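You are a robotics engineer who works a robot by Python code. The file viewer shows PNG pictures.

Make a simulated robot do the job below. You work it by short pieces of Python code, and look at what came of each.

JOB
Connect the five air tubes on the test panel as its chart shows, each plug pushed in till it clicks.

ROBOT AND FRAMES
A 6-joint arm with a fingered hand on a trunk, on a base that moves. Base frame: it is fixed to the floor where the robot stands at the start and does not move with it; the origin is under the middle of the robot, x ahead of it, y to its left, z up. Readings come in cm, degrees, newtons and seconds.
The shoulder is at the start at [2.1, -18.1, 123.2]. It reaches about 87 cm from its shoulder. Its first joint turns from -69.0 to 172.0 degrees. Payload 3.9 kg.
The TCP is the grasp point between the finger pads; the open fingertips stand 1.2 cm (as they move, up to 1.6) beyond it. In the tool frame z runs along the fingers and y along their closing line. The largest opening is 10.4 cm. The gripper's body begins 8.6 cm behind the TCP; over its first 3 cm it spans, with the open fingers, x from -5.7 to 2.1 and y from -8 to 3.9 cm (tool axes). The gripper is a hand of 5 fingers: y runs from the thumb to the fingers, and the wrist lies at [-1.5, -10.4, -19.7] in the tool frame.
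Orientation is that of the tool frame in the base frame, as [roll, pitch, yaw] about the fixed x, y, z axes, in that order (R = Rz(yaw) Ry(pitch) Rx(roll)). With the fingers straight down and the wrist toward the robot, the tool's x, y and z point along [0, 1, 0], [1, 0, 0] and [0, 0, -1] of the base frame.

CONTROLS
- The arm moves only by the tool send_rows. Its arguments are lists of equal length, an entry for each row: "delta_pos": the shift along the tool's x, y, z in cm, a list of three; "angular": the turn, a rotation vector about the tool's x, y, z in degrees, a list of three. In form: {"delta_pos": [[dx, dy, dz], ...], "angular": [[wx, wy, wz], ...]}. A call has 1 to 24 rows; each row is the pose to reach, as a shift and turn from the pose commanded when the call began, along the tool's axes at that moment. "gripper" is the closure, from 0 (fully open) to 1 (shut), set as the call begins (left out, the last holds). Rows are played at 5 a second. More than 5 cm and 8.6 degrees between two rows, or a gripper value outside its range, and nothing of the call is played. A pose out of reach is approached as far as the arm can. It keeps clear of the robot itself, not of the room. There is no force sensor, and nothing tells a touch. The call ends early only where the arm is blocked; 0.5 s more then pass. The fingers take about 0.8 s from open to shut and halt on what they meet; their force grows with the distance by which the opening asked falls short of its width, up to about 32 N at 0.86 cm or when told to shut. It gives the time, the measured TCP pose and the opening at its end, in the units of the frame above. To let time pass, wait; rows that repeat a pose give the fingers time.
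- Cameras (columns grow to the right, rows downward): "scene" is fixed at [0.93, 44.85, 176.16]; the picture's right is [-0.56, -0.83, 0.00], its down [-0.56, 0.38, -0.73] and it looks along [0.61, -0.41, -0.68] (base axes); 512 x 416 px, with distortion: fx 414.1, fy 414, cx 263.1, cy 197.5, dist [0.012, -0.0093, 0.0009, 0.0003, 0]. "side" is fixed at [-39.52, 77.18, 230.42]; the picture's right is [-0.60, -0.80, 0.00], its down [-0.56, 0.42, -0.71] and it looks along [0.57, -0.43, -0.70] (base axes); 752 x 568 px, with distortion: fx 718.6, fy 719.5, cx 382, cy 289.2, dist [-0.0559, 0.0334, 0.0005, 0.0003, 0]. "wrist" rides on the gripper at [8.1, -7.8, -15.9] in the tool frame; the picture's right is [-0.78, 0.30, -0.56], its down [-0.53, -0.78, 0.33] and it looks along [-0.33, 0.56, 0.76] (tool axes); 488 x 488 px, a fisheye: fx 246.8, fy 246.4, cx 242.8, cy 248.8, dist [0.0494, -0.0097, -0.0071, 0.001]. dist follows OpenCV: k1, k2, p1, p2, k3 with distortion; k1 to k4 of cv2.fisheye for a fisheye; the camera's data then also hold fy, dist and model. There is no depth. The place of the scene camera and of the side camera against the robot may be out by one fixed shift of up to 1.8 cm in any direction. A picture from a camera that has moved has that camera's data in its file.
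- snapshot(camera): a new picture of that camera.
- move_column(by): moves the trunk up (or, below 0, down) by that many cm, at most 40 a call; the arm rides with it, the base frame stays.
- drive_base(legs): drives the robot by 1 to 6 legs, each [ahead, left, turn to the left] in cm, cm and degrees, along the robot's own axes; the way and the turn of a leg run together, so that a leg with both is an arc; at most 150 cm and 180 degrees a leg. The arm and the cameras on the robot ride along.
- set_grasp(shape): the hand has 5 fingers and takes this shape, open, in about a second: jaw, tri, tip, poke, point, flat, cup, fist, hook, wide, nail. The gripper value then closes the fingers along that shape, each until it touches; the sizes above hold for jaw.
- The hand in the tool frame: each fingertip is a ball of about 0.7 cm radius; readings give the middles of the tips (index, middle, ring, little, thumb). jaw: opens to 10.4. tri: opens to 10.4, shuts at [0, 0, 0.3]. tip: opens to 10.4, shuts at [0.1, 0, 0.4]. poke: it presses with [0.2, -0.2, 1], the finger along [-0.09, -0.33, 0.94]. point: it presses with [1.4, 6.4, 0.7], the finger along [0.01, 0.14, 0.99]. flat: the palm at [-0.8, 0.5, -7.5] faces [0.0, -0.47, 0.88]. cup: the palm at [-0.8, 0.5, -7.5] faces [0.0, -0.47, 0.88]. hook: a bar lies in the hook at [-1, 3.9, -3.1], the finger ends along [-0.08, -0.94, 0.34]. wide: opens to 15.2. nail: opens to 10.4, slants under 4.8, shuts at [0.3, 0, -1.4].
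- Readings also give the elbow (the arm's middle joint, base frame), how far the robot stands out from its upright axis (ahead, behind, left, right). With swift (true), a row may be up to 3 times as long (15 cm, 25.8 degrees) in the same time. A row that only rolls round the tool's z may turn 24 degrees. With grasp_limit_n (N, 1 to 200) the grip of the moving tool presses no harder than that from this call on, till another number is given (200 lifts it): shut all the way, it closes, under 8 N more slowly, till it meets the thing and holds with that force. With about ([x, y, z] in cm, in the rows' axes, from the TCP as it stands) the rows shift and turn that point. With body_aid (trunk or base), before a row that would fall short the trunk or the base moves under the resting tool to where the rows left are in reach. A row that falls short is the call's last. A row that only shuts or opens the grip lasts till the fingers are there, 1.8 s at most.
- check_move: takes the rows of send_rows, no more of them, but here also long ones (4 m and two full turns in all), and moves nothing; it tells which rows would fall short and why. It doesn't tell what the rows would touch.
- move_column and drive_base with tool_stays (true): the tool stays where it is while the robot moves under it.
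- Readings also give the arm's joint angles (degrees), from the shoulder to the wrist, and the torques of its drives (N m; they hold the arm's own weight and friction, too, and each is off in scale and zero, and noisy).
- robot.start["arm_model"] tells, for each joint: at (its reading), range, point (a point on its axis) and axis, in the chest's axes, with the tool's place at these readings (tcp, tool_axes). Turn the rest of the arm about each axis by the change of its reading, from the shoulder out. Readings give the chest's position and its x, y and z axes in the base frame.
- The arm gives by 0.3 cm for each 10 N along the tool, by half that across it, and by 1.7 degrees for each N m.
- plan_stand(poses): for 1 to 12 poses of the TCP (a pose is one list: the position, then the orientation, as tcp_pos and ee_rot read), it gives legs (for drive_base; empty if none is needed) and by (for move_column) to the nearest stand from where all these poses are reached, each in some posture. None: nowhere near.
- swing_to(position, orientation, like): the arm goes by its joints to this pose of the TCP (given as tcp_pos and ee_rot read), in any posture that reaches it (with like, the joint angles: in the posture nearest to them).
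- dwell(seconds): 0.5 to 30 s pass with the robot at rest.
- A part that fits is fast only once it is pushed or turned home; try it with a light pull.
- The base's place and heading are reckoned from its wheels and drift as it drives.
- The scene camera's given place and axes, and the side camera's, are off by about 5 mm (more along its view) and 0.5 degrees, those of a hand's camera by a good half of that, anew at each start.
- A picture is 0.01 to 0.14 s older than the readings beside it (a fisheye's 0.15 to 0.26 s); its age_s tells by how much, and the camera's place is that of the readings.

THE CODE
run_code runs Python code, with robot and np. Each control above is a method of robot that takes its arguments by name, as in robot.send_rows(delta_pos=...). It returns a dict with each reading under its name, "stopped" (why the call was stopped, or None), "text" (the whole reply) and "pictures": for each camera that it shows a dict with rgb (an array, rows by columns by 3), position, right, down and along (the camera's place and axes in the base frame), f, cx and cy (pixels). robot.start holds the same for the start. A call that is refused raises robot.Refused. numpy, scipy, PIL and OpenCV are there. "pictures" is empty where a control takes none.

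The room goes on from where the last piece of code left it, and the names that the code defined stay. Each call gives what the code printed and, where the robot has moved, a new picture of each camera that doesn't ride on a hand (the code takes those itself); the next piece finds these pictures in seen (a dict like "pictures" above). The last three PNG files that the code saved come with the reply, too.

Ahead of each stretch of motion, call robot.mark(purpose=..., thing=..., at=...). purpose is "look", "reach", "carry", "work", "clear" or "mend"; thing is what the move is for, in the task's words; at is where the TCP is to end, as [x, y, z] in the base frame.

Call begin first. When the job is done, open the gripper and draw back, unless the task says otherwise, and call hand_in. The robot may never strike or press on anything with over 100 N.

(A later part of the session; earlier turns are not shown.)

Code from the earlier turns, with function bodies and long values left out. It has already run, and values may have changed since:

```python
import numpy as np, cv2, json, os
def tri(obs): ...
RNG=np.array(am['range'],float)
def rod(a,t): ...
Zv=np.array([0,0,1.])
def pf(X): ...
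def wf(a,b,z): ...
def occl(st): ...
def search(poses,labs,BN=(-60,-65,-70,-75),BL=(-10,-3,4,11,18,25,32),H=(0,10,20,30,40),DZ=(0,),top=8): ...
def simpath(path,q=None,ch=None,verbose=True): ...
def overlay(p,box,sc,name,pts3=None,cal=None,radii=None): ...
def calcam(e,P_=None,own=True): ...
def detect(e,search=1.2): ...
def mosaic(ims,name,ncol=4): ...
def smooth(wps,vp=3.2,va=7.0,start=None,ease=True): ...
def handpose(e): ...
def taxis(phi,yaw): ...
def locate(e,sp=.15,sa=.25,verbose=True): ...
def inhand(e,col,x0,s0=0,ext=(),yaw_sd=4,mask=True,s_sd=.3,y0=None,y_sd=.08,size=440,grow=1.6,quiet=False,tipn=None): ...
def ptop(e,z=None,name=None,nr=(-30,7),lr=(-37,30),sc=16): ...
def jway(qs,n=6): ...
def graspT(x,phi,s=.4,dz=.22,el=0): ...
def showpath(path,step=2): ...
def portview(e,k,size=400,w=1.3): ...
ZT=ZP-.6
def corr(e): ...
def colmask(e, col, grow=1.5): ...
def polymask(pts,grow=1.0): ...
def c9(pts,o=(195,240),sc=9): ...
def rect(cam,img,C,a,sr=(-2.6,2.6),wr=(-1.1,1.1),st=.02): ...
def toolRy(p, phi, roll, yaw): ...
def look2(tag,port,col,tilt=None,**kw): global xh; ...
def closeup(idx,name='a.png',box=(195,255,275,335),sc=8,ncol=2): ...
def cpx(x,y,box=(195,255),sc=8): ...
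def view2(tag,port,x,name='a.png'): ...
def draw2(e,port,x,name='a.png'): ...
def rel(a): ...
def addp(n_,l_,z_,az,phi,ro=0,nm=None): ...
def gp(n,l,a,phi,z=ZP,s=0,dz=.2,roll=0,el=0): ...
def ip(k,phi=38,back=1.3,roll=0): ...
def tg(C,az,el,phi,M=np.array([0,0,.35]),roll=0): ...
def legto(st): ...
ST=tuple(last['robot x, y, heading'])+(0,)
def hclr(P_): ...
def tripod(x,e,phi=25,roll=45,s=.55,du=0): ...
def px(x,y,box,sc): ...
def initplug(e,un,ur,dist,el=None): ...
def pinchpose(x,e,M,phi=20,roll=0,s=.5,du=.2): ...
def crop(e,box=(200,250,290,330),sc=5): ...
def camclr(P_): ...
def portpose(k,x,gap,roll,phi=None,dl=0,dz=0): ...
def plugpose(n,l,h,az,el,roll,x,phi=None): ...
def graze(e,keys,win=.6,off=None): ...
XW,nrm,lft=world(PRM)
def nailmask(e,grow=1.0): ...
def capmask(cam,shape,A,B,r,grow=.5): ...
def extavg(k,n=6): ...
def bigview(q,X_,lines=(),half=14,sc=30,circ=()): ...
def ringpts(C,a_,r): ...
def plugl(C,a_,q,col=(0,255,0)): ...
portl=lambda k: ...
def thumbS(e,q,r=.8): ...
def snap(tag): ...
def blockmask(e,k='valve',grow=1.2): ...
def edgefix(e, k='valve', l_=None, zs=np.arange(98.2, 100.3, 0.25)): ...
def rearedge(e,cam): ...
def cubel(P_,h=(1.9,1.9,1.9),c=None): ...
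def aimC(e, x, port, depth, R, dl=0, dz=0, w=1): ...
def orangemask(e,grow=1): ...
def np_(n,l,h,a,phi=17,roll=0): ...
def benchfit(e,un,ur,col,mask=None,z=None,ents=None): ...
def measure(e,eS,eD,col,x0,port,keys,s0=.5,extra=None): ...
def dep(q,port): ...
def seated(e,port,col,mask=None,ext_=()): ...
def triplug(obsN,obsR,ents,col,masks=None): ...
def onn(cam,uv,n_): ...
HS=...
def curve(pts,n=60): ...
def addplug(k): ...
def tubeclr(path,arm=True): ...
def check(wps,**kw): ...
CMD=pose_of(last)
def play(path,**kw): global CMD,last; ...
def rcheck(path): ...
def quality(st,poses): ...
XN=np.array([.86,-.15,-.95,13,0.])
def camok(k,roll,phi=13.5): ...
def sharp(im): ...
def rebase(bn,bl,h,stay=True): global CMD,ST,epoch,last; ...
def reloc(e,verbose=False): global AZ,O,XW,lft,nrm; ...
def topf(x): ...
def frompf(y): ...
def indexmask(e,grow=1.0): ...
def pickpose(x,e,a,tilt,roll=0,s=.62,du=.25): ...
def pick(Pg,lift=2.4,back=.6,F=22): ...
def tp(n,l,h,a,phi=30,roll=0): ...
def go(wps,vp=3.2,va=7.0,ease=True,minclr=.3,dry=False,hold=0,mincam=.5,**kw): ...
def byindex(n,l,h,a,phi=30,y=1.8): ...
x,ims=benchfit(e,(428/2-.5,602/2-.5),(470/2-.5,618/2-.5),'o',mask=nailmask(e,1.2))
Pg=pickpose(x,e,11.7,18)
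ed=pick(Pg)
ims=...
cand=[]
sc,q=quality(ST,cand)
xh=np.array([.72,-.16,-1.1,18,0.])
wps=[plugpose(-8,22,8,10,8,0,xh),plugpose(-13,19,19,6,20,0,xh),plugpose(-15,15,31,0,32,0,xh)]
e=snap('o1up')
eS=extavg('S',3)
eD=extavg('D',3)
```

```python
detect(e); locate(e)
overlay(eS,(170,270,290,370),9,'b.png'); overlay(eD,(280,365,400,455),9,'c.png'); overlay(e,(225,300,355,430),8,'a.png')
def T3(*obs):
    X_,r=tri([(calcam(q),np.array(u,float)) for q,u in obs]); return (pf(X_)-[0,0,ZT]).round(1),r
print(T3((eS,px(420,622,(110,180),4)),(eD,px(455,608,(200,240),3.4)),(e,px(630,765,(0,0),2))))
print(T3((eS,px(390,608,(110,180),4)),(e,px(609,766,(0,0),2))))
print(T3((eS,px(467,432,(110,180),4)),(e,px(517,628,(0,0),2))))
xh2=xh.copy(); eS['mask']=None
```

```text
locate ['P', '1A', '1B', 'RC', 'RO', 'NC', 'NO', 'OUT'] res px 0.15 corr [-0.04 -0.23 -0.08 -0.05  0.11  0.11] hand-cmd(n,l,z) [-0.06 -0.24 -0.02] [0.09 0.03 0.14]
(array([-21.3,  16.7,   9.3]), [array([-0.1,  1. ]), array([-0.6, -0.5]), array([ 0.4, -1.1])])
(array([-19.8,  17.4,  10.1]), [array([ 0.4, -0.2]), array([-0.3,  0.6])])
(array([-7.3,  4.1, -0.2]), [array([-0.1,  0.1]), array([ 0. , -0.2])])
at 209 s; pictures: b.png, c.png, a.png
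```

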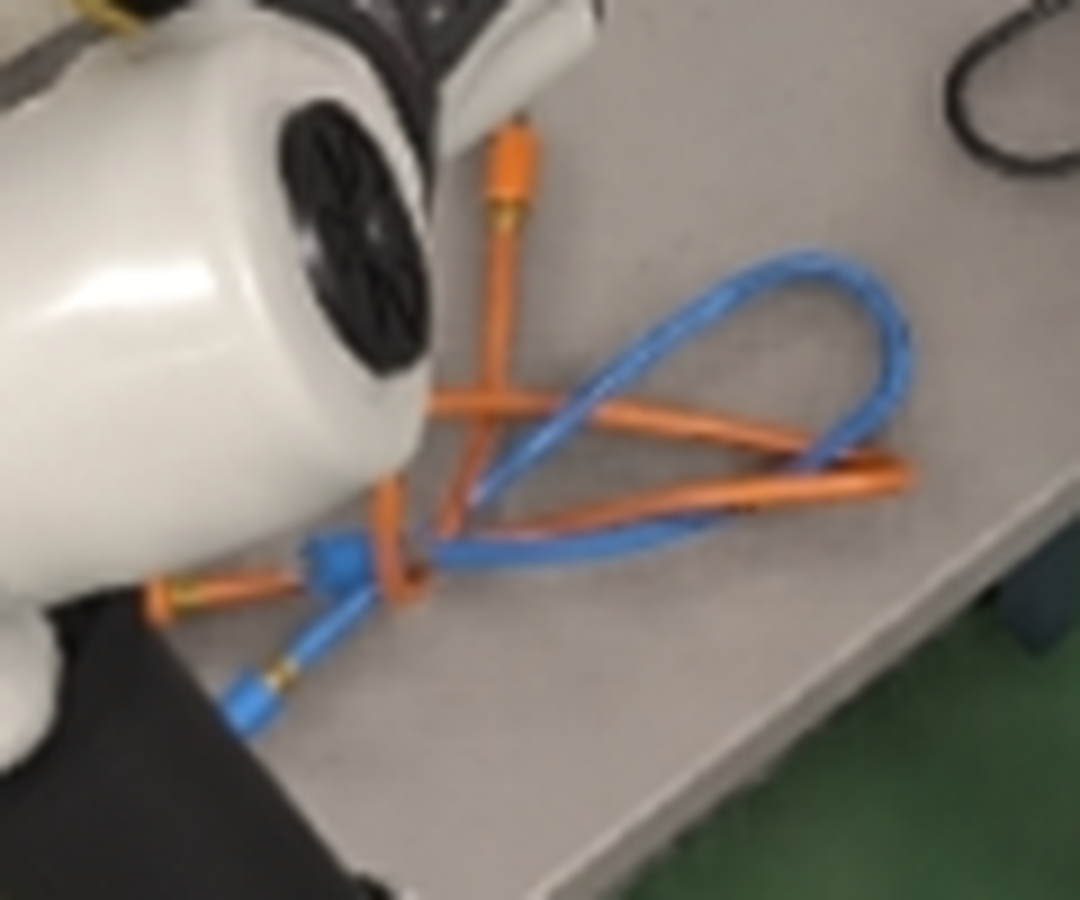

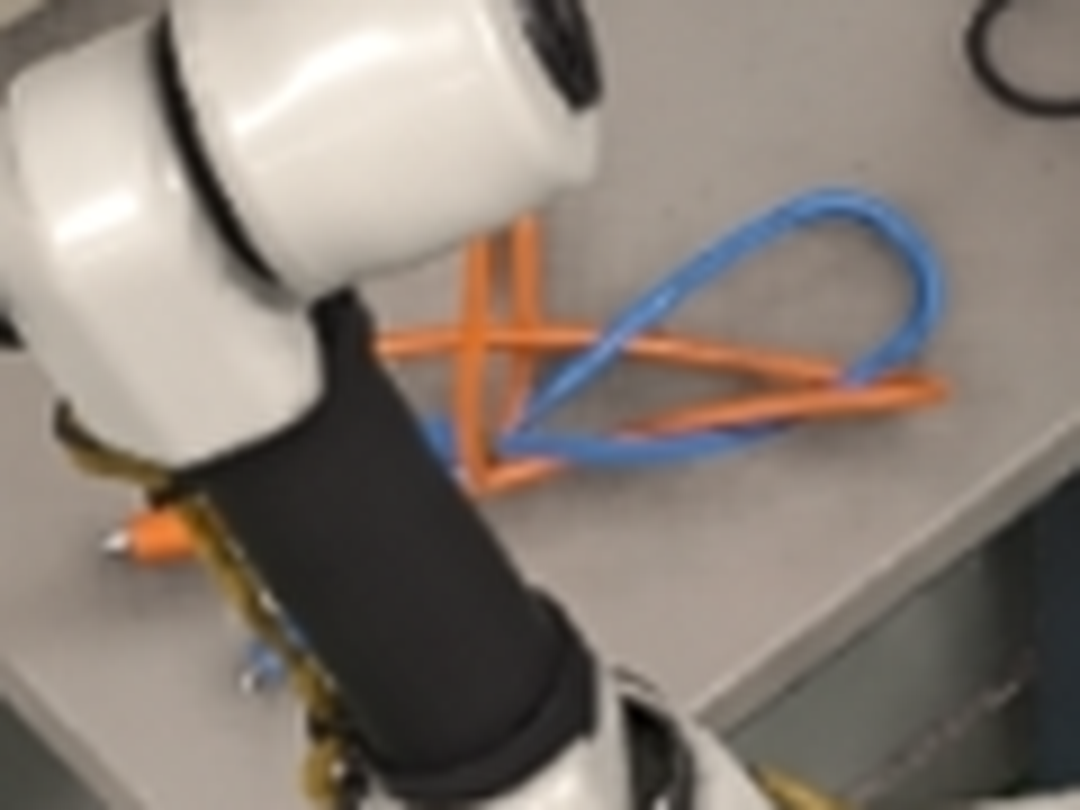

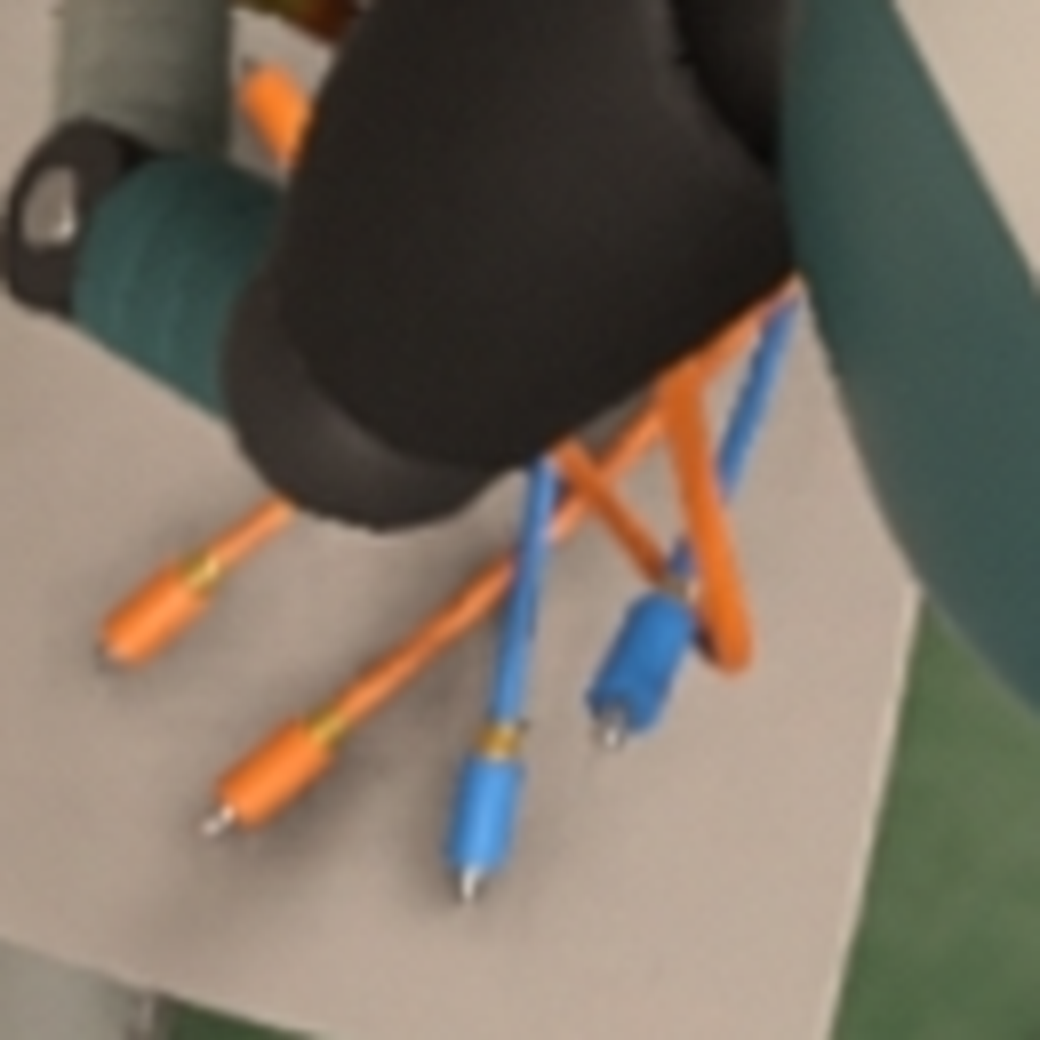

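```python
def handmask(e,q,grow=.5):
    hp_,hR=handpose(e); cam=calcam(q); m=np.zeros(q['rgb'].shape[:2],bool); Pc=hp_+hR@xh[:3]; dc=np.linalg.norm(Pc-cam['position'])
    return m
x=np.array([.72,-.16,-1.1,18,0.])
hp_,hR=handpose(e)
ims=[bigview(q,hp_+hR@x[:3],plugl(hp_+hR@x[:3],hR@taxis(*x[3:5]),q),half=12,sc=20) for q in (eS,eD)]
for i in range(2): x,im2=inhand(e,'o',x,s0=.55,mask=nailmask(e),yaw_sd=3,s_sd=1,size=480)
mosaic(ims+im2,'a.png')
print(RNG)
for (n_,l_,h_) in [(-10,11,44),(-10,8,48)]:
  for az in (-15,0,15,30):
    row=[]
    for el in (30,45,60):
      for ro in (-20,0,20):
        P_=plugpose(n_,l_,h_,az,el,ro,xh); path=smooth([P_]); rows,q=simpath(path,verbose=False); row.append(f'{el}/{ro}:{rows[:,11].min():.0f}' if rows[:,6].max()<.3 else f'{el}/{ro}:x')
    print((n_,l_,h_),az,row)
```

```text
o1up C [ 0.88 -0.21 -1.29] phi 11.2 yaw 1.9 s 0.54 off [-0.02 -0.08  0.11] tip [ 2.93 -0.14 -0.88] rms 2.19
o1up C [ 0.91 -0.24 -1.35] phi 11.0 yaw 2.0 s 0.56 off [-0.01 -0.11  0.05] tip [ 2.97 -0.17 -0.95] rms 2.20
[[ -66.  170.]
 [ -23.  147.]
 [   0.    0.]
 [   2.  144.]
 [-164.  164.]
 [-115.  115.]
 [-172.  172.]]
(-10, 11, 44) -15 ['30/-20:6', '30/0:2', '30/20:x', '45/-20:6', '45/0:6', '45/20:3', '60/-20:7', '60/0:6', '60/20:6']
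(-10, 11, 44) 0 ['30/-20:6', '30/0:2', '30/20:x', '45/-20:6', '45/0:6', '45/20:2', '60/-20:7', '60/0:6', '60/20:6']
(-10, 11, 44) 15 ['30/-20:6', '30/0:0', '30/20:x', '45/-20:6', '45/0:5', '45/20:1', '60/-20:7', '60/0:6', '60/20:x']
(-10, 11, 44) 30 ['30/-20:6', '30/0:1', '30/20:x', '45/-20:6', '45/0:5', '45/20:x', '60/-20:7', '60/0:x', '60/20:x']
(-10, 8, 48) -15 ['30/-20:5', '30/0:1', '30/20:x', '45/-20:6', '45/0:5', '45/20:1', '60/-20:6', '60/0:6', '60/20:6']
(-10, 8, 48) 0 ['30/-20:5', '30/0:0', '30/20:x', '45/-20:6', '45/0:5', '45/20:-0', '60/-20:6', '60/0:6', '60/20:5']
(-10, 8, 48) 15 ['30/-20:5', '30/0:-1', '30/20:x', '45/-20:6', '45/0:4', '45/20:-0', '60/-20:6', '60/0:6', '60/20:x']
(-10, 8, 48) 30 ['30/-20:5', '30/0:-1', '30/20:x', '45/-20:6', '45/0:3', '45/20:-0', '60/-20:6', '60/0:x', '60/20:x']
at 209 s; pictures: a.png
```

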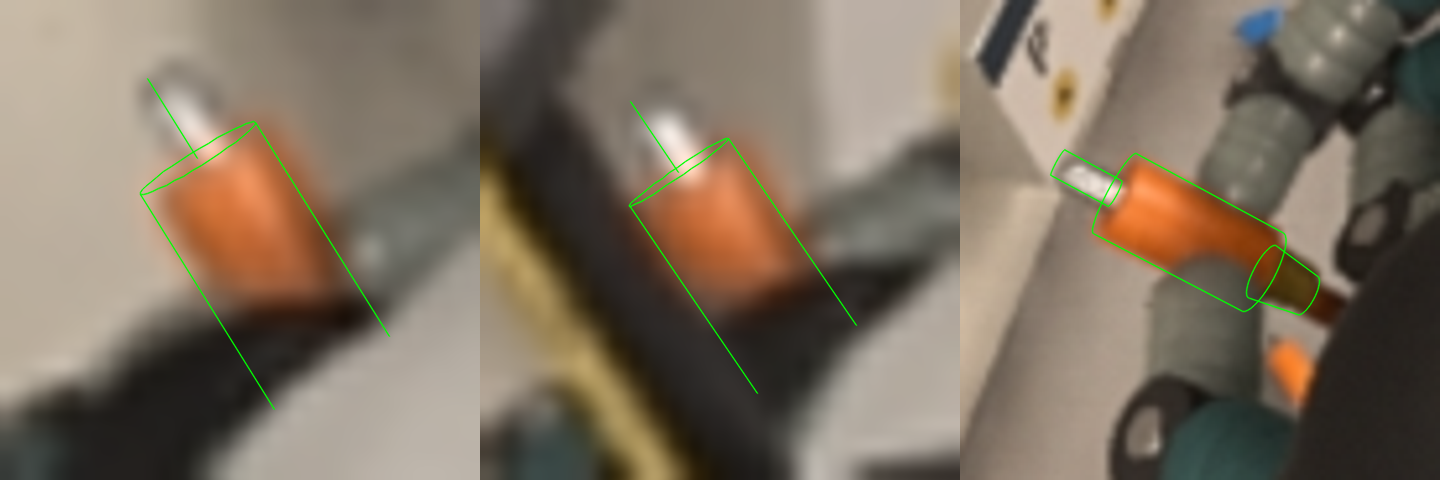

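```python
xh=np.array([.86,-.17,-1.15,12,0.])
wps=[plugpose(-12,14,39,0,52,-5,xh),plugpose(-9,11,47,0,65,-8,xh)]
path=check(wps,vp=2.4); rcheck(path)
robot.mark(purpose='carry',thing='orange tube plug to VALVE 2B',at=[float(v) for v in wps[-1][0]])
go(wps,vp=2.4)
e=snap('o1up2'); eS=extavg('S',3); eD=extavg('D',3)
overlay(eS,(110,180,370,400),4,'b.png'); overlay(eD,(200,240,500,490),3.4,'c.png'); overlay(e,(0,0,488,488),2,'a.png')
```

```text
q_end [ 54.  16. 104. -44. -88. 103.] err 0.00 armclr 14.7 handclr 12.7 smin 8.2 maxstep 3 margin 6
rows 10 cam ('panel', np.float64(23.73))
cam ('panel', np.float64(23.73)) tubes {'b1up': (31.7, 0, 17), 'b1lo': (32.7, 9, 25)}
check: every row is in reach | fingertips at the last pose, as now bent (base frame): [[55.4, 23.9, 132.8], [50.9, 25.1, 132.4], [49.8, 25.4, 131.0], [49.1, 25.3, 129.9], [55.3, 26.0, 132.6]]
q_end [ 54.  16. 104. -44. -88. 103.] err 0.00 armclr 14.7 handclr 12.7 smin 8.2 maxstep 3 margin 6
rows 10 cam ('panel', np.float64(23.73))
t 213.9 stop None tcp [ 56.67  24.65 132.09] err(n,l,z) [-0.18 -0.18  0.08] rot err [ 0.34 -0.15 -0.13] gap 0.5 tips [0.49, 0.78, -1.34] [0.27, -1.22, -1.5]
   q [53.8, 15.1, 0.0, 104.5, -44.5, -88.6, 102.7] tq [15.57, 3.47, 0.9, 3.41, -0.55, 1.02, 0.07]
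at 214 s; pictures: scene, side, b.png, c.png, a.png
```

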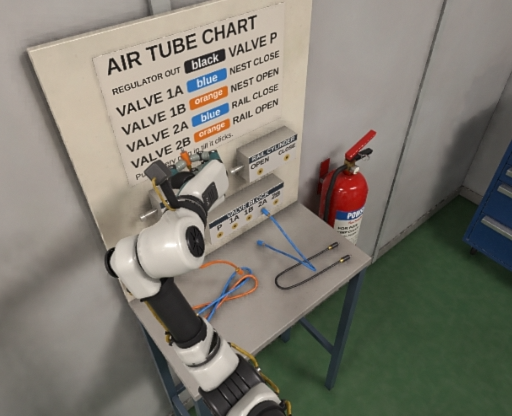

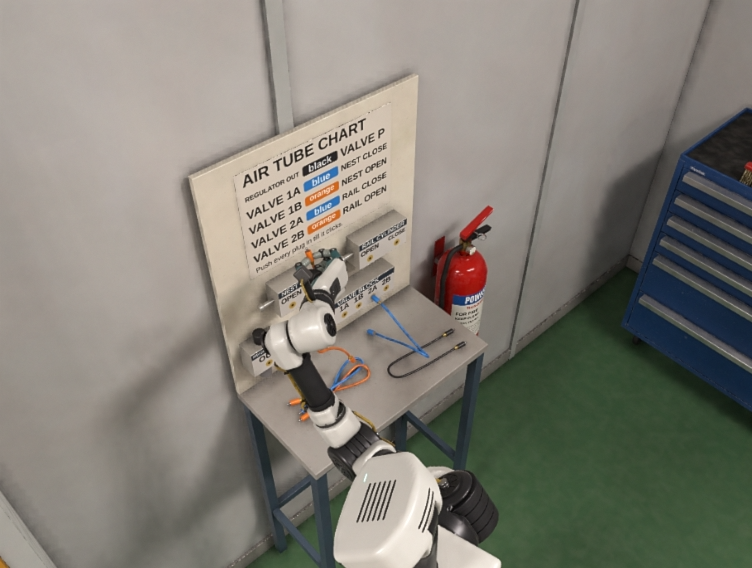

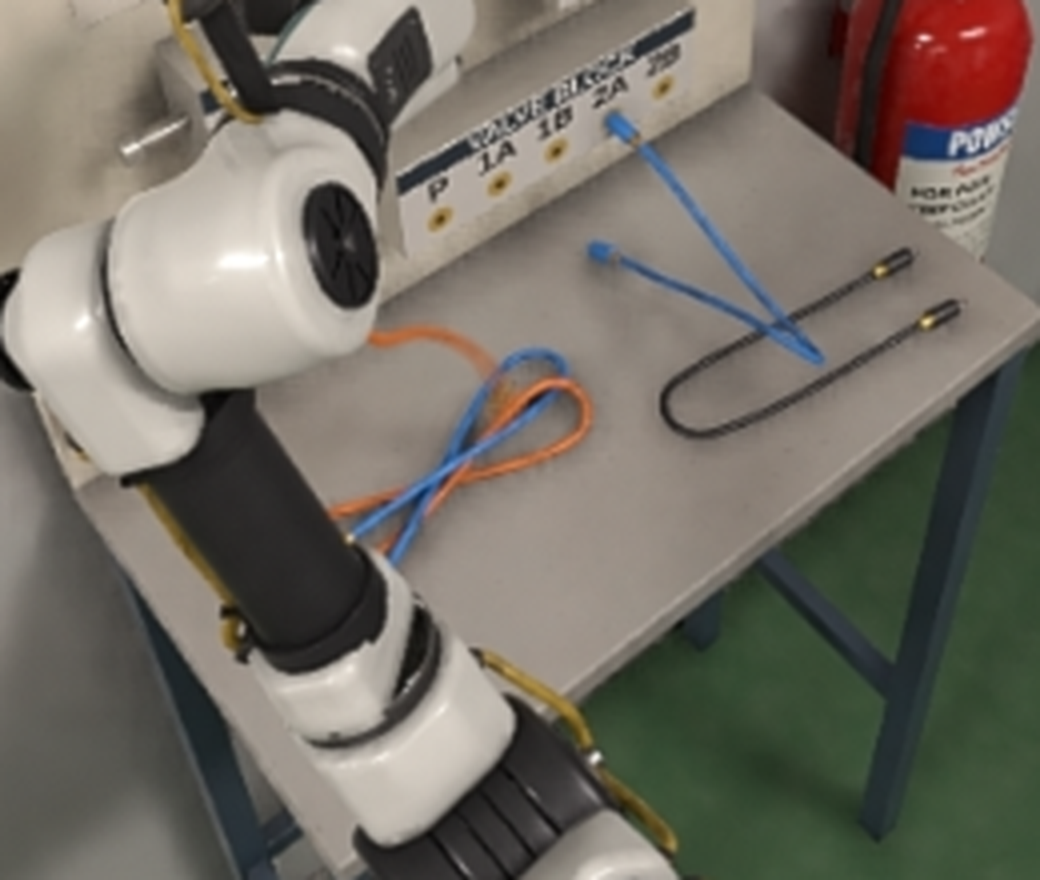

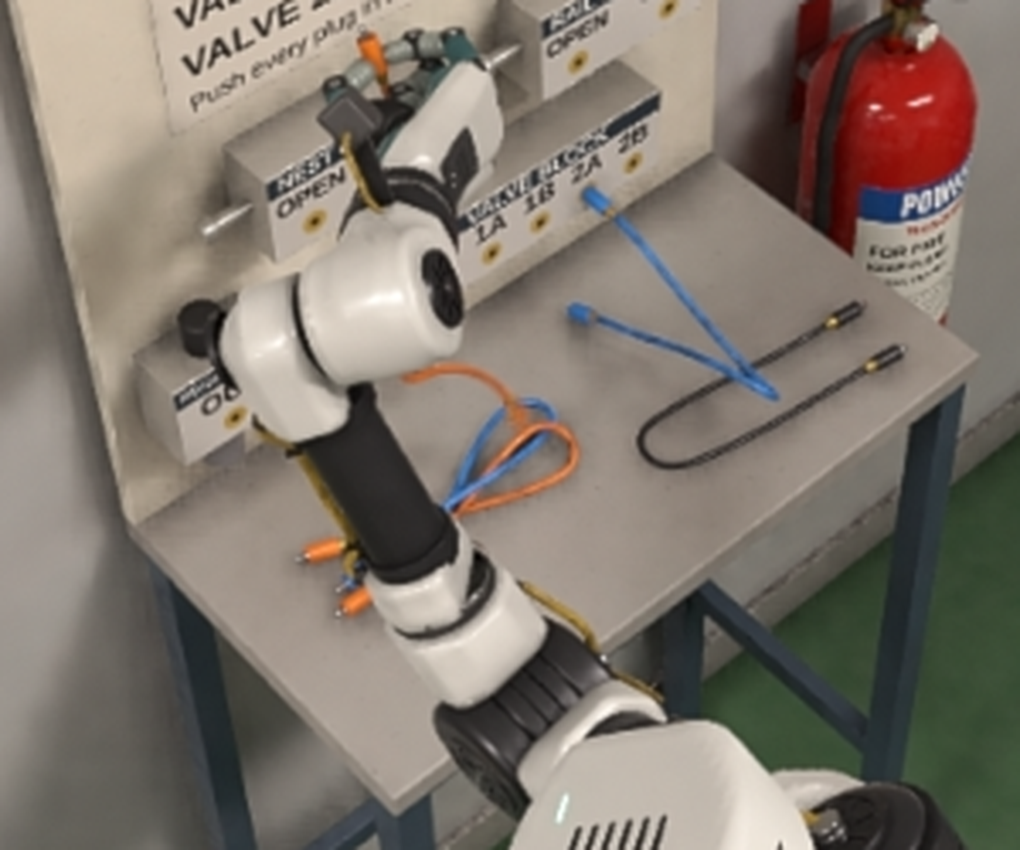

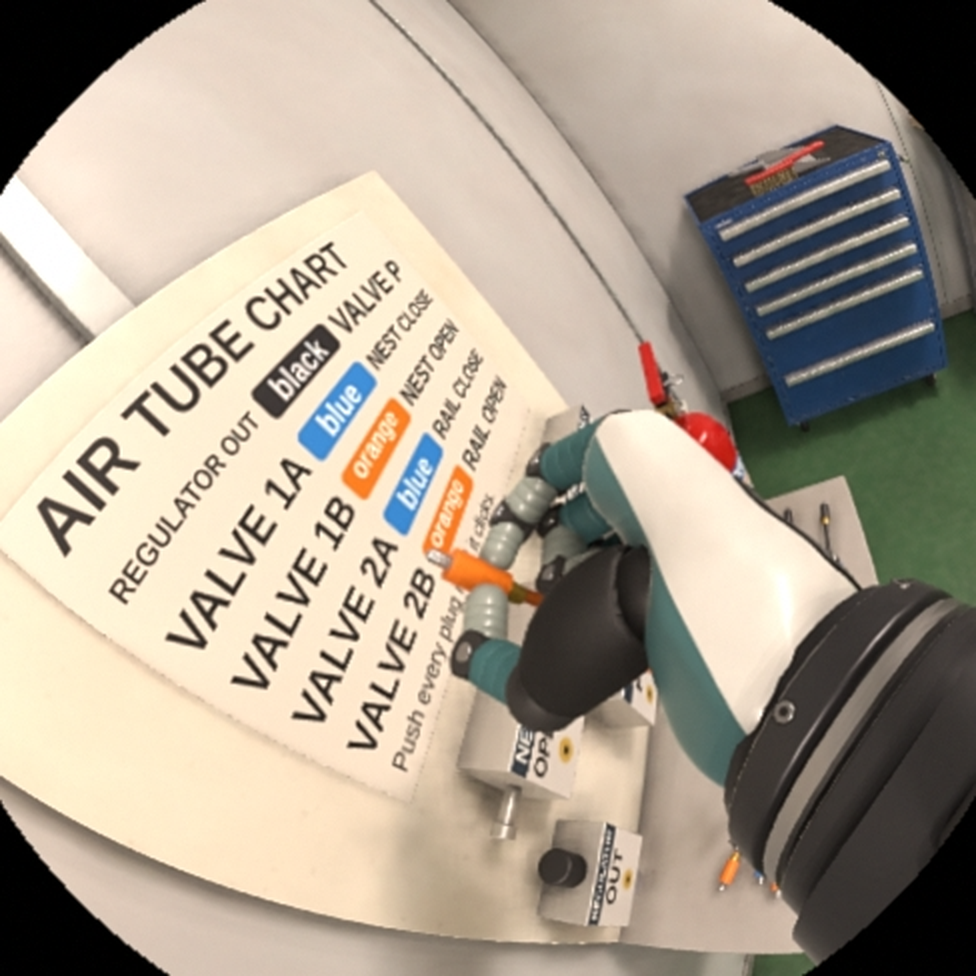

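```python
eS=extavg('S',2); eD=extavg('D',2)
overlay(eS,(170,230,290,340),9,'b.png'); overlay(eD,(280,325,400,430),9,'c.png'); ptop(eS,name='a.png')
```

```text
at 216 s; pictures: b.png, c.png, a.png
```

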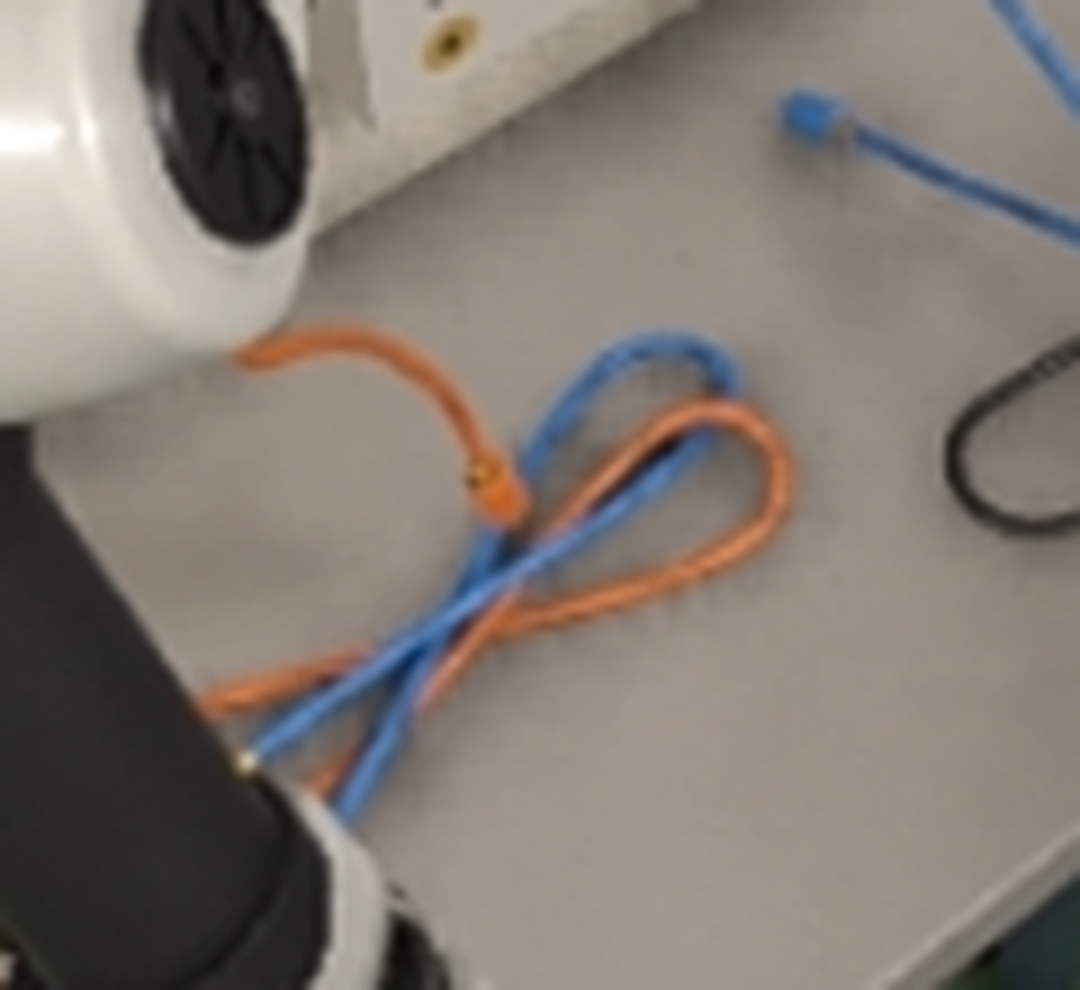

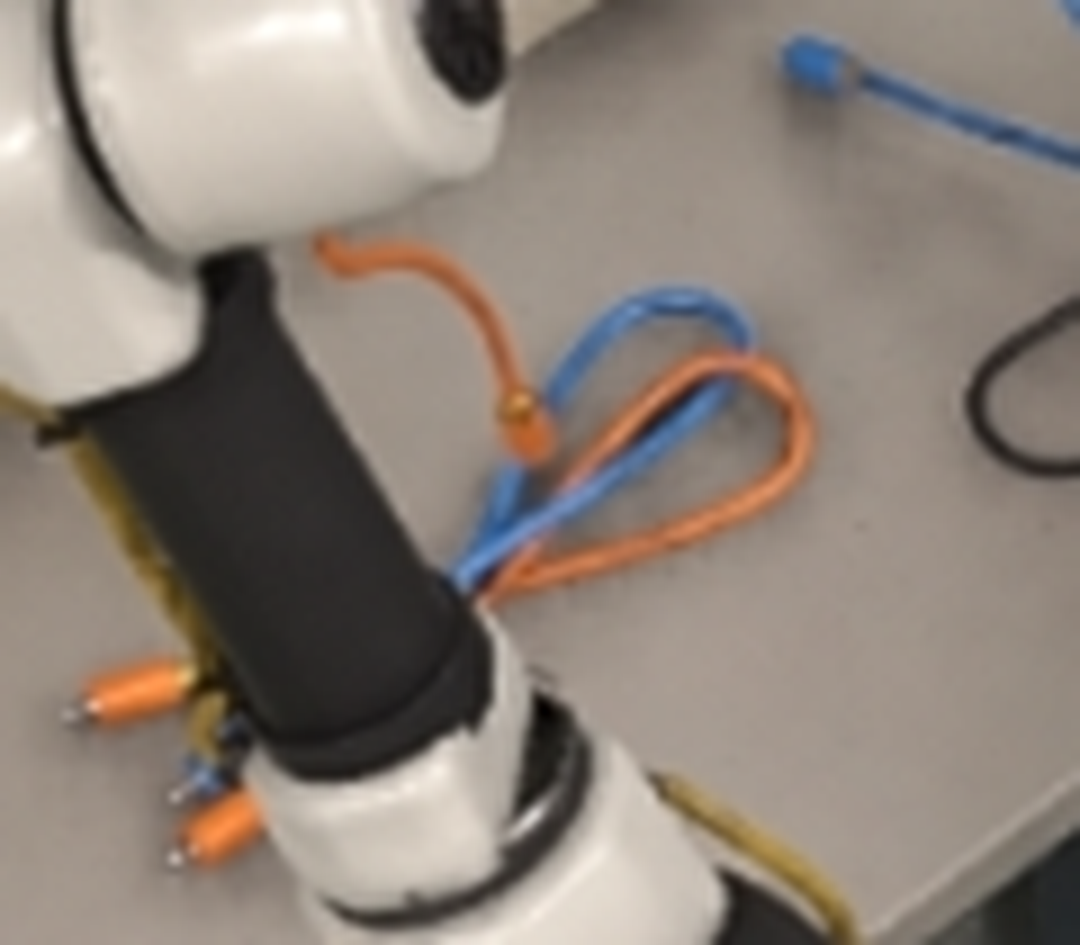

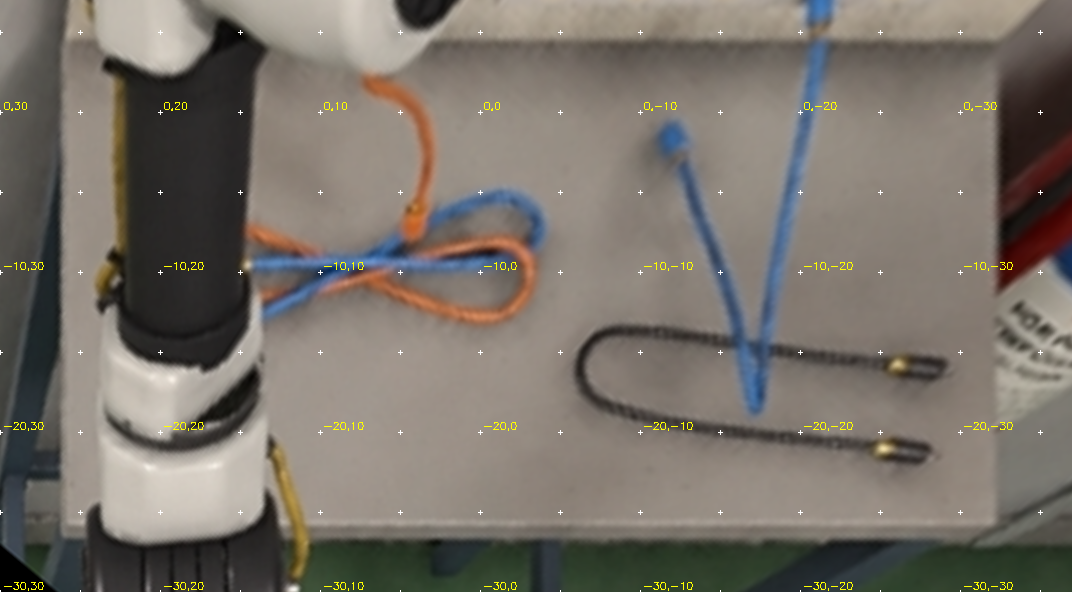

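```python
print(T3((eS,px(500,500,(170,230),9)),(eD,px(527,437,(280,325),9))))
poses=[CMD,plugpose(-4,10,45,0,62,0,xh),plugpose(-8,5,38,0,52,0,xh),plugpose(-14,-6,30,0,35,15,xh),plugpose(-14,-16,22,0,10,48,xh),portpose('2B',xh,3.5,85),portpose('2B',xh,-1,85),portpose('2B',xh,-1,78)]
labs=['now','A','B','C','D','pre','in85','in78']
out=search(poses,labs,BN=(-60,-64,-68),BL=(0,6,12,18),H=(10,20,30),DZ=(0,),top=10)
for ph in (5,9,13): print(ph,[(r_,camok('2B',r_,ph)) for r_ in (70,78,82,85,90)])
```

```text
(array([-11. ,   6.6,   7.4]), [array([-0.1, -0.1]), array([0.1, 0.1])])
4.0 -50.0 (-68, 6, 20, 0) [0, 0] ['now:-50', 'A:-50', 'B:-50', 'C:-12']
3.4 -50.0 (-60, 12, 10, 0) [3, 3] ['now:-50', 'A:-50', 'B:-50', 'C:-50', 'D:8']
3.0 -50.0 (-60, 0, 20, 0) [0, 0] ['now:-50', 'A:-50', 'B:-50', 'C:-50', 'D:-1']
2.5 -50.0 (-64, 0, 20, 0) [0, 0] ['now:-50', 'A:-50', 'B:-50', 'C:-50', 'D:-50']
2.4 -50.0 (-68, 0, 30, 0) [0, 0] ['now:-50', 'A:-50', 'B:-50', 'C:-9', 'D:-50']
2.4 -50.0 (-68, 0, 20, 0) [0, 0] ['now:-50', 'A:-50', 'B:-50', 'C:-50', 'D:-50']
2.4 -50.0 (-60, 6, 20, 0) [0, 2] ['now:-50', 'A:-50', 'B:-50', 'C:-50', 'D:-50']
2.4 -50.0 (-64, 6, 20, 0) [0, 1] ['now:-50', 'A:-50', 'B:-50', 'C:-50', 'D:-50']
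2.3 -50.0 (-64, 12, 20, 0) [0, 3] ['now:-50', 'A:-50', 'B:-50', 'C:-50', 'D:-50']
2.3 -50.0 (-60, 12, 20, 0) [3, 3] ['now:-50', 'A:-50', 'B:-50', 'C:-50', 'D:-50']
5 [(70, ('panel', np.float64(-1.41))), (78, ('panel', np.float64(-0.52))), (82, ('panel', np.float64(0.26))), (85, ('panel', np.float64(0.8))), (90, ('wall', np.float64(0.87)))]
9 [(70, ('panel', np.float64(-0.61))), (78, ('panel', np.float64(0.05))), (82, ('panel', np.float64(0.56))), (85, ('panel', np.float64(1.08))), (90, ('panel', np.float64(1.89)))]
13 [(70, ('panel', np.float64(0.16))), (78, ('panel', np.float64(0.96))), (82, ('panel', np.float64(1.43))), (85, ('panel', np.float64(1.78))), (90, ('panel', np.float64(2.42)))]
at 216 s; pictures: none, as the robot has not moved
```

```python
def stand(bn,bl,h,dz=None): return tuple(wf(bn,bl,0)[:2])+(h,ST[3] if dz is None else dz)
def ridden(P_,st):
    Rz=rod(Zv,np.radians(st[2]-ST[2])); return Rz@(P_[0]-[ST[0],ST[1],0])+[st[0],st[1],0],Rz@P_[1]
PA=plugpose(-4,13,35,0,52,0,xh); print(check([PA],vp=2.4)[-1][0], pf([ST[0],ST[1],0]))
ins=[portpose('2B',xh,3.5,85),portpose('2B',xh,-1,85,9),portpose('2B',xh,-1,80,13)]
for bn in (-72,-69,-66,-63):
  for bl in (6,10,14,18):
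    for h in (5,10,15,20):
      st=stand(bn,bl,h); Pr=ridden(PA,st); c=pf(Pr[0]+Pr[1]@xh[:3])
      if -11<c[0]<-3 and -30<c[1]<-14:
        sc,q=quality(st,ins)
        if sc.min()>3: print((bn,bl,h),c.round(1),sc.round(0),occl(st),q[1].round(0))
```

```text
q_end [ 46.  15.  98. -35. -87. 106.] err 0.00 armclr 15.0 handclr 5.7 smin 9.8 maxstep 2 margin 27
rows 8 cam ('panel', np.float64(17.34))
cam ('panel', np.float64(17.34)) tubes {'b1up': (30.9, 7, 19), 'b1lo': (32.4, 4, 25)}
[ 61.34  27.51 119.82] [-71.58  42.11   0.  ]
(-69, 6, 15) [ -4.2 -29.3 121.1] [14.  7. 16.] [0, 0] [  64.   30.    0.   34.   63. -100.   92.]
at 216 s; pictures: none, as the robot has not moved
```

```python
for bn in (-70,-68,-66,-64,-62):
  for bl in (6,9,12,15,18):
    for h in (0,4,8,12,16):
      st=stand(bn,bl,h); Pr=ridden(PA,st); c=pf(Pr[0]+Pr[1]@xh[:3])
      if -12<c[0]<-2 and -34<c[1]<-14:
        sc,q=quality(st,ins)
        if sc.min()>3: print((bn,bl,h),c.round(1),sc.round(0),occl(st),q[1].round(0))
```

```text
(-68, 6, 12) [ -5.1 -32.6 121.1] [14.  8. 15.] [0, 0] [  63.   27.    0.   36.   62. -101.   92.]
(-68, 6, 16) [ -2.5 -28.2 121.1] [15. 14. 16.] [0, 0] [  56.   33.    0.   47.   69. -101.   98.]
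(-68, 9, 16) [ -2.5 -25.2 121.1] [14.  6. 15.] [0, 1] [  63.   34.    0.   33.   64. -101.   89.]
(-66, 6, 12) [ -3.1 -32.6 121.1] [15. 12. 14.] [0, 0] [  54.   29.    0.   53.   68. -103.  100.]
(-66, 9, 8) [ -5.9 -33.9 121.1] [12.  4. 13.] [0, 1] [  69.   24.    0.   27.   58. -101.   86.]
(-66, 9, 12) [ -3.1 -29.6 121.1] [14. 12. 13.] [0, 1] [  59.   31.    0.   43.   66. -103.   94.]
(-64, 9, 8) [ -3.9 -33.9 121.1] [13. 10. 12.] [0, 1] [  56.   27.    0.   49.   66. -105.   97.]
(-64, 12, 8) [ -3.9 -30.9 121.1] [12.  8. 11.] [0, 2] [  63.   28.    0.   36.   62. -105.   88.]
at 216 s; pictures: none, as the robot has not moved
```

```python
PA=plugpose(-16,13,36,0,55,0,xh); print(check([PA],vp=2.4)[-1][0])
for bn in (-72,-70,-68,-66):
  for bl in (0,3,6,9,12):
    for h in (20,24,28,32,36):
      st=stand(bn,bl,h); Pr=ridden(PA,st); c=pf(Pr[0]+Pr[1]@xh[:3])
      if -17<c[0]<-7 and -24<c[1]<-10:
        sc,q=quality(st,ins)
        if sc.min()>3: print((bn,bl,h),c.round(1),sc.round(0),occl(st),q[1].round(0))
```

```text
q_end [  35.   17.  125.  -35. -101.  101.] err 0.00 armclr 15.0 handclr 13.0 smin 6.8 maxstep 4 margin 14
rows 8 cam ('panel', np.float64(24.02))
cam ('panel', np.float64(24.02)) tubes {'b1up': (31.8, 4, 25), 'b1lo': (31.8, 4, 25)}
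[ 49.47  26.28 120.83]
(-72, 0, 28) [-12.8 -21.5 122.1] [15. 14. 21.] [0, 0] [ 46.  43.   0.  56.  79. -95. 106.]
(-72, 0, 32) [-11.5 -17.3 122.1] [15. 14. 21.] [0, 0] [ 38.  51.   0.  61.  87. -91. 108.]
(-72, 0, 36) [-10.4 -13.1 122.1] [14. 14. 18.] [0, 0] [ 29.  59.   0.  64.  97. -85. 109.]
(-72, 3, 24) [-14.4 -22.5 122.1] [15. 10. 18.] [0, 0] [ 57.  38.   0.  41.  70. -98.  97.]
(-72, 3, 28) [-12.8 -18.5 122.1] [15. 13. 19.] [0, 0] [ 49.  45.   0.  49.  78. -96. 101.]
(-72, 3, 32) [-11.5 -14.3 122.1] [15. 14. 18.] [0, 0] [ 41.  52.   0.  54.  87. -93. 104.]
(-72, 3, 36) [-10.4 -10.1 122.1] [12. 14. 16.] [0, 0] [ 31.  60.   0.  58.  97. -88. 104.]
(-72, 6, 28) [-12.8 -15.5 122.1] [14.  8. 16.] [0, 0] [ 56.  46.   0.  37.  74. -98.  93.]
(-72, 6, 32) [-11.5 -11.3 122.1] [14. 11. 16.] [0, 0] [ 46.  53.   0.  45.  84. -96.  97.]
(-70, 0, 28) [-10.8 -21.5 122.1] [15. 14. 21.] [0, 0] [ 38.  47.   0.  66.  85. -92. 111.]
(-70, 0, 32) [ -9.5 -17.3 122.1] [15. 15. 21.] [0, 0] [ 30.  55.   0.  69.  93. -87. 112.]
(-70, 0, 36) [ -8.4 -13.1 122.1] [ 7. 14. 17.] [0, 0] [ 20.  64.   0.  72. 104. -79. 111.]
(-70, 3, 24) [-12.4 -22.5 122.1] [15. 14. 21.] [0, 0] [ 47.  41.   0.  56.  78. -97. 104.]
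(-70, 3, 28) [-10.8 -18.5 122.1] [15. 14. 21.] [0, 0] [ 40.  49.   0.  60.  86. -94. 107.]
(-70, 3, 32) [ -9.5 -14.3 122.1] [15. 14. 19.] [0, 0] [ 31.  57.   0.  64.  95. -89. 108.]
(-70, 6, 20) [-14.3 -23.5 122.1] [14.  9. 17.] [0, 0] [  59.   36.    0.   39.   68. -100.   94.]
(-70, 6, 24) [-12.4 -19.5 122.1] [15. 13. 19.] [0, 0] [ 51.  43.   0.  47.  76. -99.  98.]
(-70, 6, 28) [-10.8 -15.5 122.1] [14. 14. 19.] [0, 0] [ 43.  50.   0.  53.  85. -96. 101.]
(-70, 6, 32) [ -9.5 -11.3 122.1] [14. 14. 17.] [0, 0] [ 34.  58.   0.  57.  95. -92. 103.]
(-70, 9, 24) [-12.4 -16.5 122.1] [14.  5. 15.] [0, 0] [  60.   43.    0.   33.   70. -100.   89.]
(-70, 9, 28) [-10.8 -12.5 122.1] [14. 10. 16.] [0, 0] [ 49.  50.   0.  43.  81. -99.  94.]
(-68, 0, 28) [ -8.8 -21.5 122.1] [15. 15. 21.] [0, 0] [ 31.  50.   0.  74.  90. -89. 114.]
(-68, 0, 32) [ -7.5 -17.3 122.1] [13. 15. 20.] [0, 0] [ 22.  60.   0.  77. 100. -81. 114.]
(-68, 3, 24) [-10.4 -22.5 122.1] [15. 14. 21.] [0, 0] [ 40.  45.   0.  65.  84. -95. 109.]
(-68, 3, 28) [ -8.8 -18.5 122.1] [15. 14. 21.] [0, 0] [ 32.  53.   0.  69.  92. -90. 110.]
(-68, 3, 32) [ -7.5 -14.3 122.1] [11. 14. 18.] [0, 0] [ 22.  62.   0.  72. 102. -83. 110.]
(-68, 6, 20) [-12.3 -23.5 122.1] [15. 14. 18.] [0, 0] [  49.   39.    0.   54.   76. -100.  102.]
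(-68, 6, 24) [-10.4 -19.5 122.1] [15. 14. 21.] [0, 0] [ 42.  46.   0.  59.  84. -97. 104.]
(-68, 6, 28) [ -8.8 -15.5 122.1] [14. 14. 20.] [0, 0] [ 34.  54.   0.  63.  93. -92. 106.]
(-68, 6, 32) [ -7.5 -11.3 122.1] [ 9. 14. 16.] [0, 0] [ 24.  63.   0.  66. 103. -86. 105.]
(-68, 9, 20) [-12.3 -20.5 122.1] [14. 11. 17.] [0, 1] [  54.   40.    0.   44.   73. -102.   95.]
(-68, 9, 24) [-10.4 -16.5 122.1] [14. 14. 19.] [0, 1] [ 46.  47.   0.  51.  82. -99.  99.]
(-68, 9, 28) [ -8.8 -12.5 122.1] [14. 14. 18.] [0, 1] [ 38.  55.   0.  56.  91. -95. 101.]
(-68, 12, 24) [-10.4 -13.5 122.1] [14.  8. 15.] [0, 1] [  54.   47.    0.   38.   76. -102.   90.]
(-66, 3, 24) [ -8.4 -22.5 122.1] [15. 15. 21.] [0, 0] [ 33.  48.   0.  73.  89. -92. 112.]
(-66, 6, 20) [-10.3 -23.5 122.1] [15. 14. 20.] [0, 0] [ 42.  43.   0.  64.  82. -98. 107.]
(-66, 6, 24) [ -8.4 -19.5 122.1] [15. 14. 21.] [0, 0] [ 34.  50.   0.  68.  90. -94. 108.]
(-66, 9, 20) [-10.3 -20.5 122.1] [14. 14. 19.] [0, 1] [  45.   44.    0.   57.   81. -100.  101.]
(-66, 9, 24) [ -8.4 -16.5 122.1] [14. 14. 20.] [0, 1] [ 37.  52.   0.  62.  90. -96. 103.]
(-66, 12, 20) [-10.3 -17.5 122.1] [14. 12. 17.] [0, 1] [  50.   45.    0.   47.   78. -103.   95.]
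(-66, 12, 24) [ -8.4 -13.5 122.1] [14. 14. 18.] [0, 1] [ 42.  52.   0.  53.  87. -99.  98.]
at 216 s; pictures: none, as the robot has not moved
```

```python
PA=plugpose(-17,13,36,0,55,0,xh)
robot.mark(purpose='carry',thing='orange tube plug to VALVE 2B',at=[float(v) for v in ridden(PA,stand(-68,9,24))[0]])
go([PA],vp=2.6)
rebase(-68,9,24,stay=False)
e=snap('o1rode'); print(detect(e,search=2.5).keys())
eS=extavg('S',2); eD=extavg('D',2)
overlay(eS,(110,150,410,400),3.6,'b.png'); ptop(eS,name='c.png'); overlay(e,(0,0,488,488),2,'a.png',pts3=np.array([XW[k] for k in XW]),cal=calcam(e))
```

```text
q_end [  34.   17.  128.  -35. -102.  100.] err 0.00 armclr 15.0 handclr 13.0 smin 6.5 maxstep 4 margin 13
rows 8 cam ('panel', np.float64(24.05))
t 218.4 stop None tcp [ 48.35  26.1  120.94] err(n,l,z) [-0.13 -0.06  0.11] rot err [ 0.    0.   -0.03] gap 0.49 tips [0.49, 0.78, -1.34] [0.27, -1.22, -1.5]
   q [34.6, 16.6, 0.0, 127.9, -35.9, -102.8, 98.9] tq [12.48, 4.48, 0.74, 3.25, -0.49, 0.84, 0.09]
t 221.3 stop None tcp [ 57.02  -2.1  121.  ] err(n,l,z) [0. 0. 0.] rot err [0. 0. 0.] gap 0.49 tips [0.49, 0.78, -1.34] [0.27, -1.22, -1.5]
   q [34.8, 16.3, 0.0, 128.1, -36.1, -102.9, 98.6] tq [11.36, 4.22, 0.73, 2.69, -0.53, 0.87, 0.08]
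[-2.55, 16.65, 24.4] moved [  8.67 -28.2    0.06]
dict_keys(['P', '1A', '1B', 'RO', 'NC'])
at 222 s; pictures: scene, side, b.png, c.png, a.png
```

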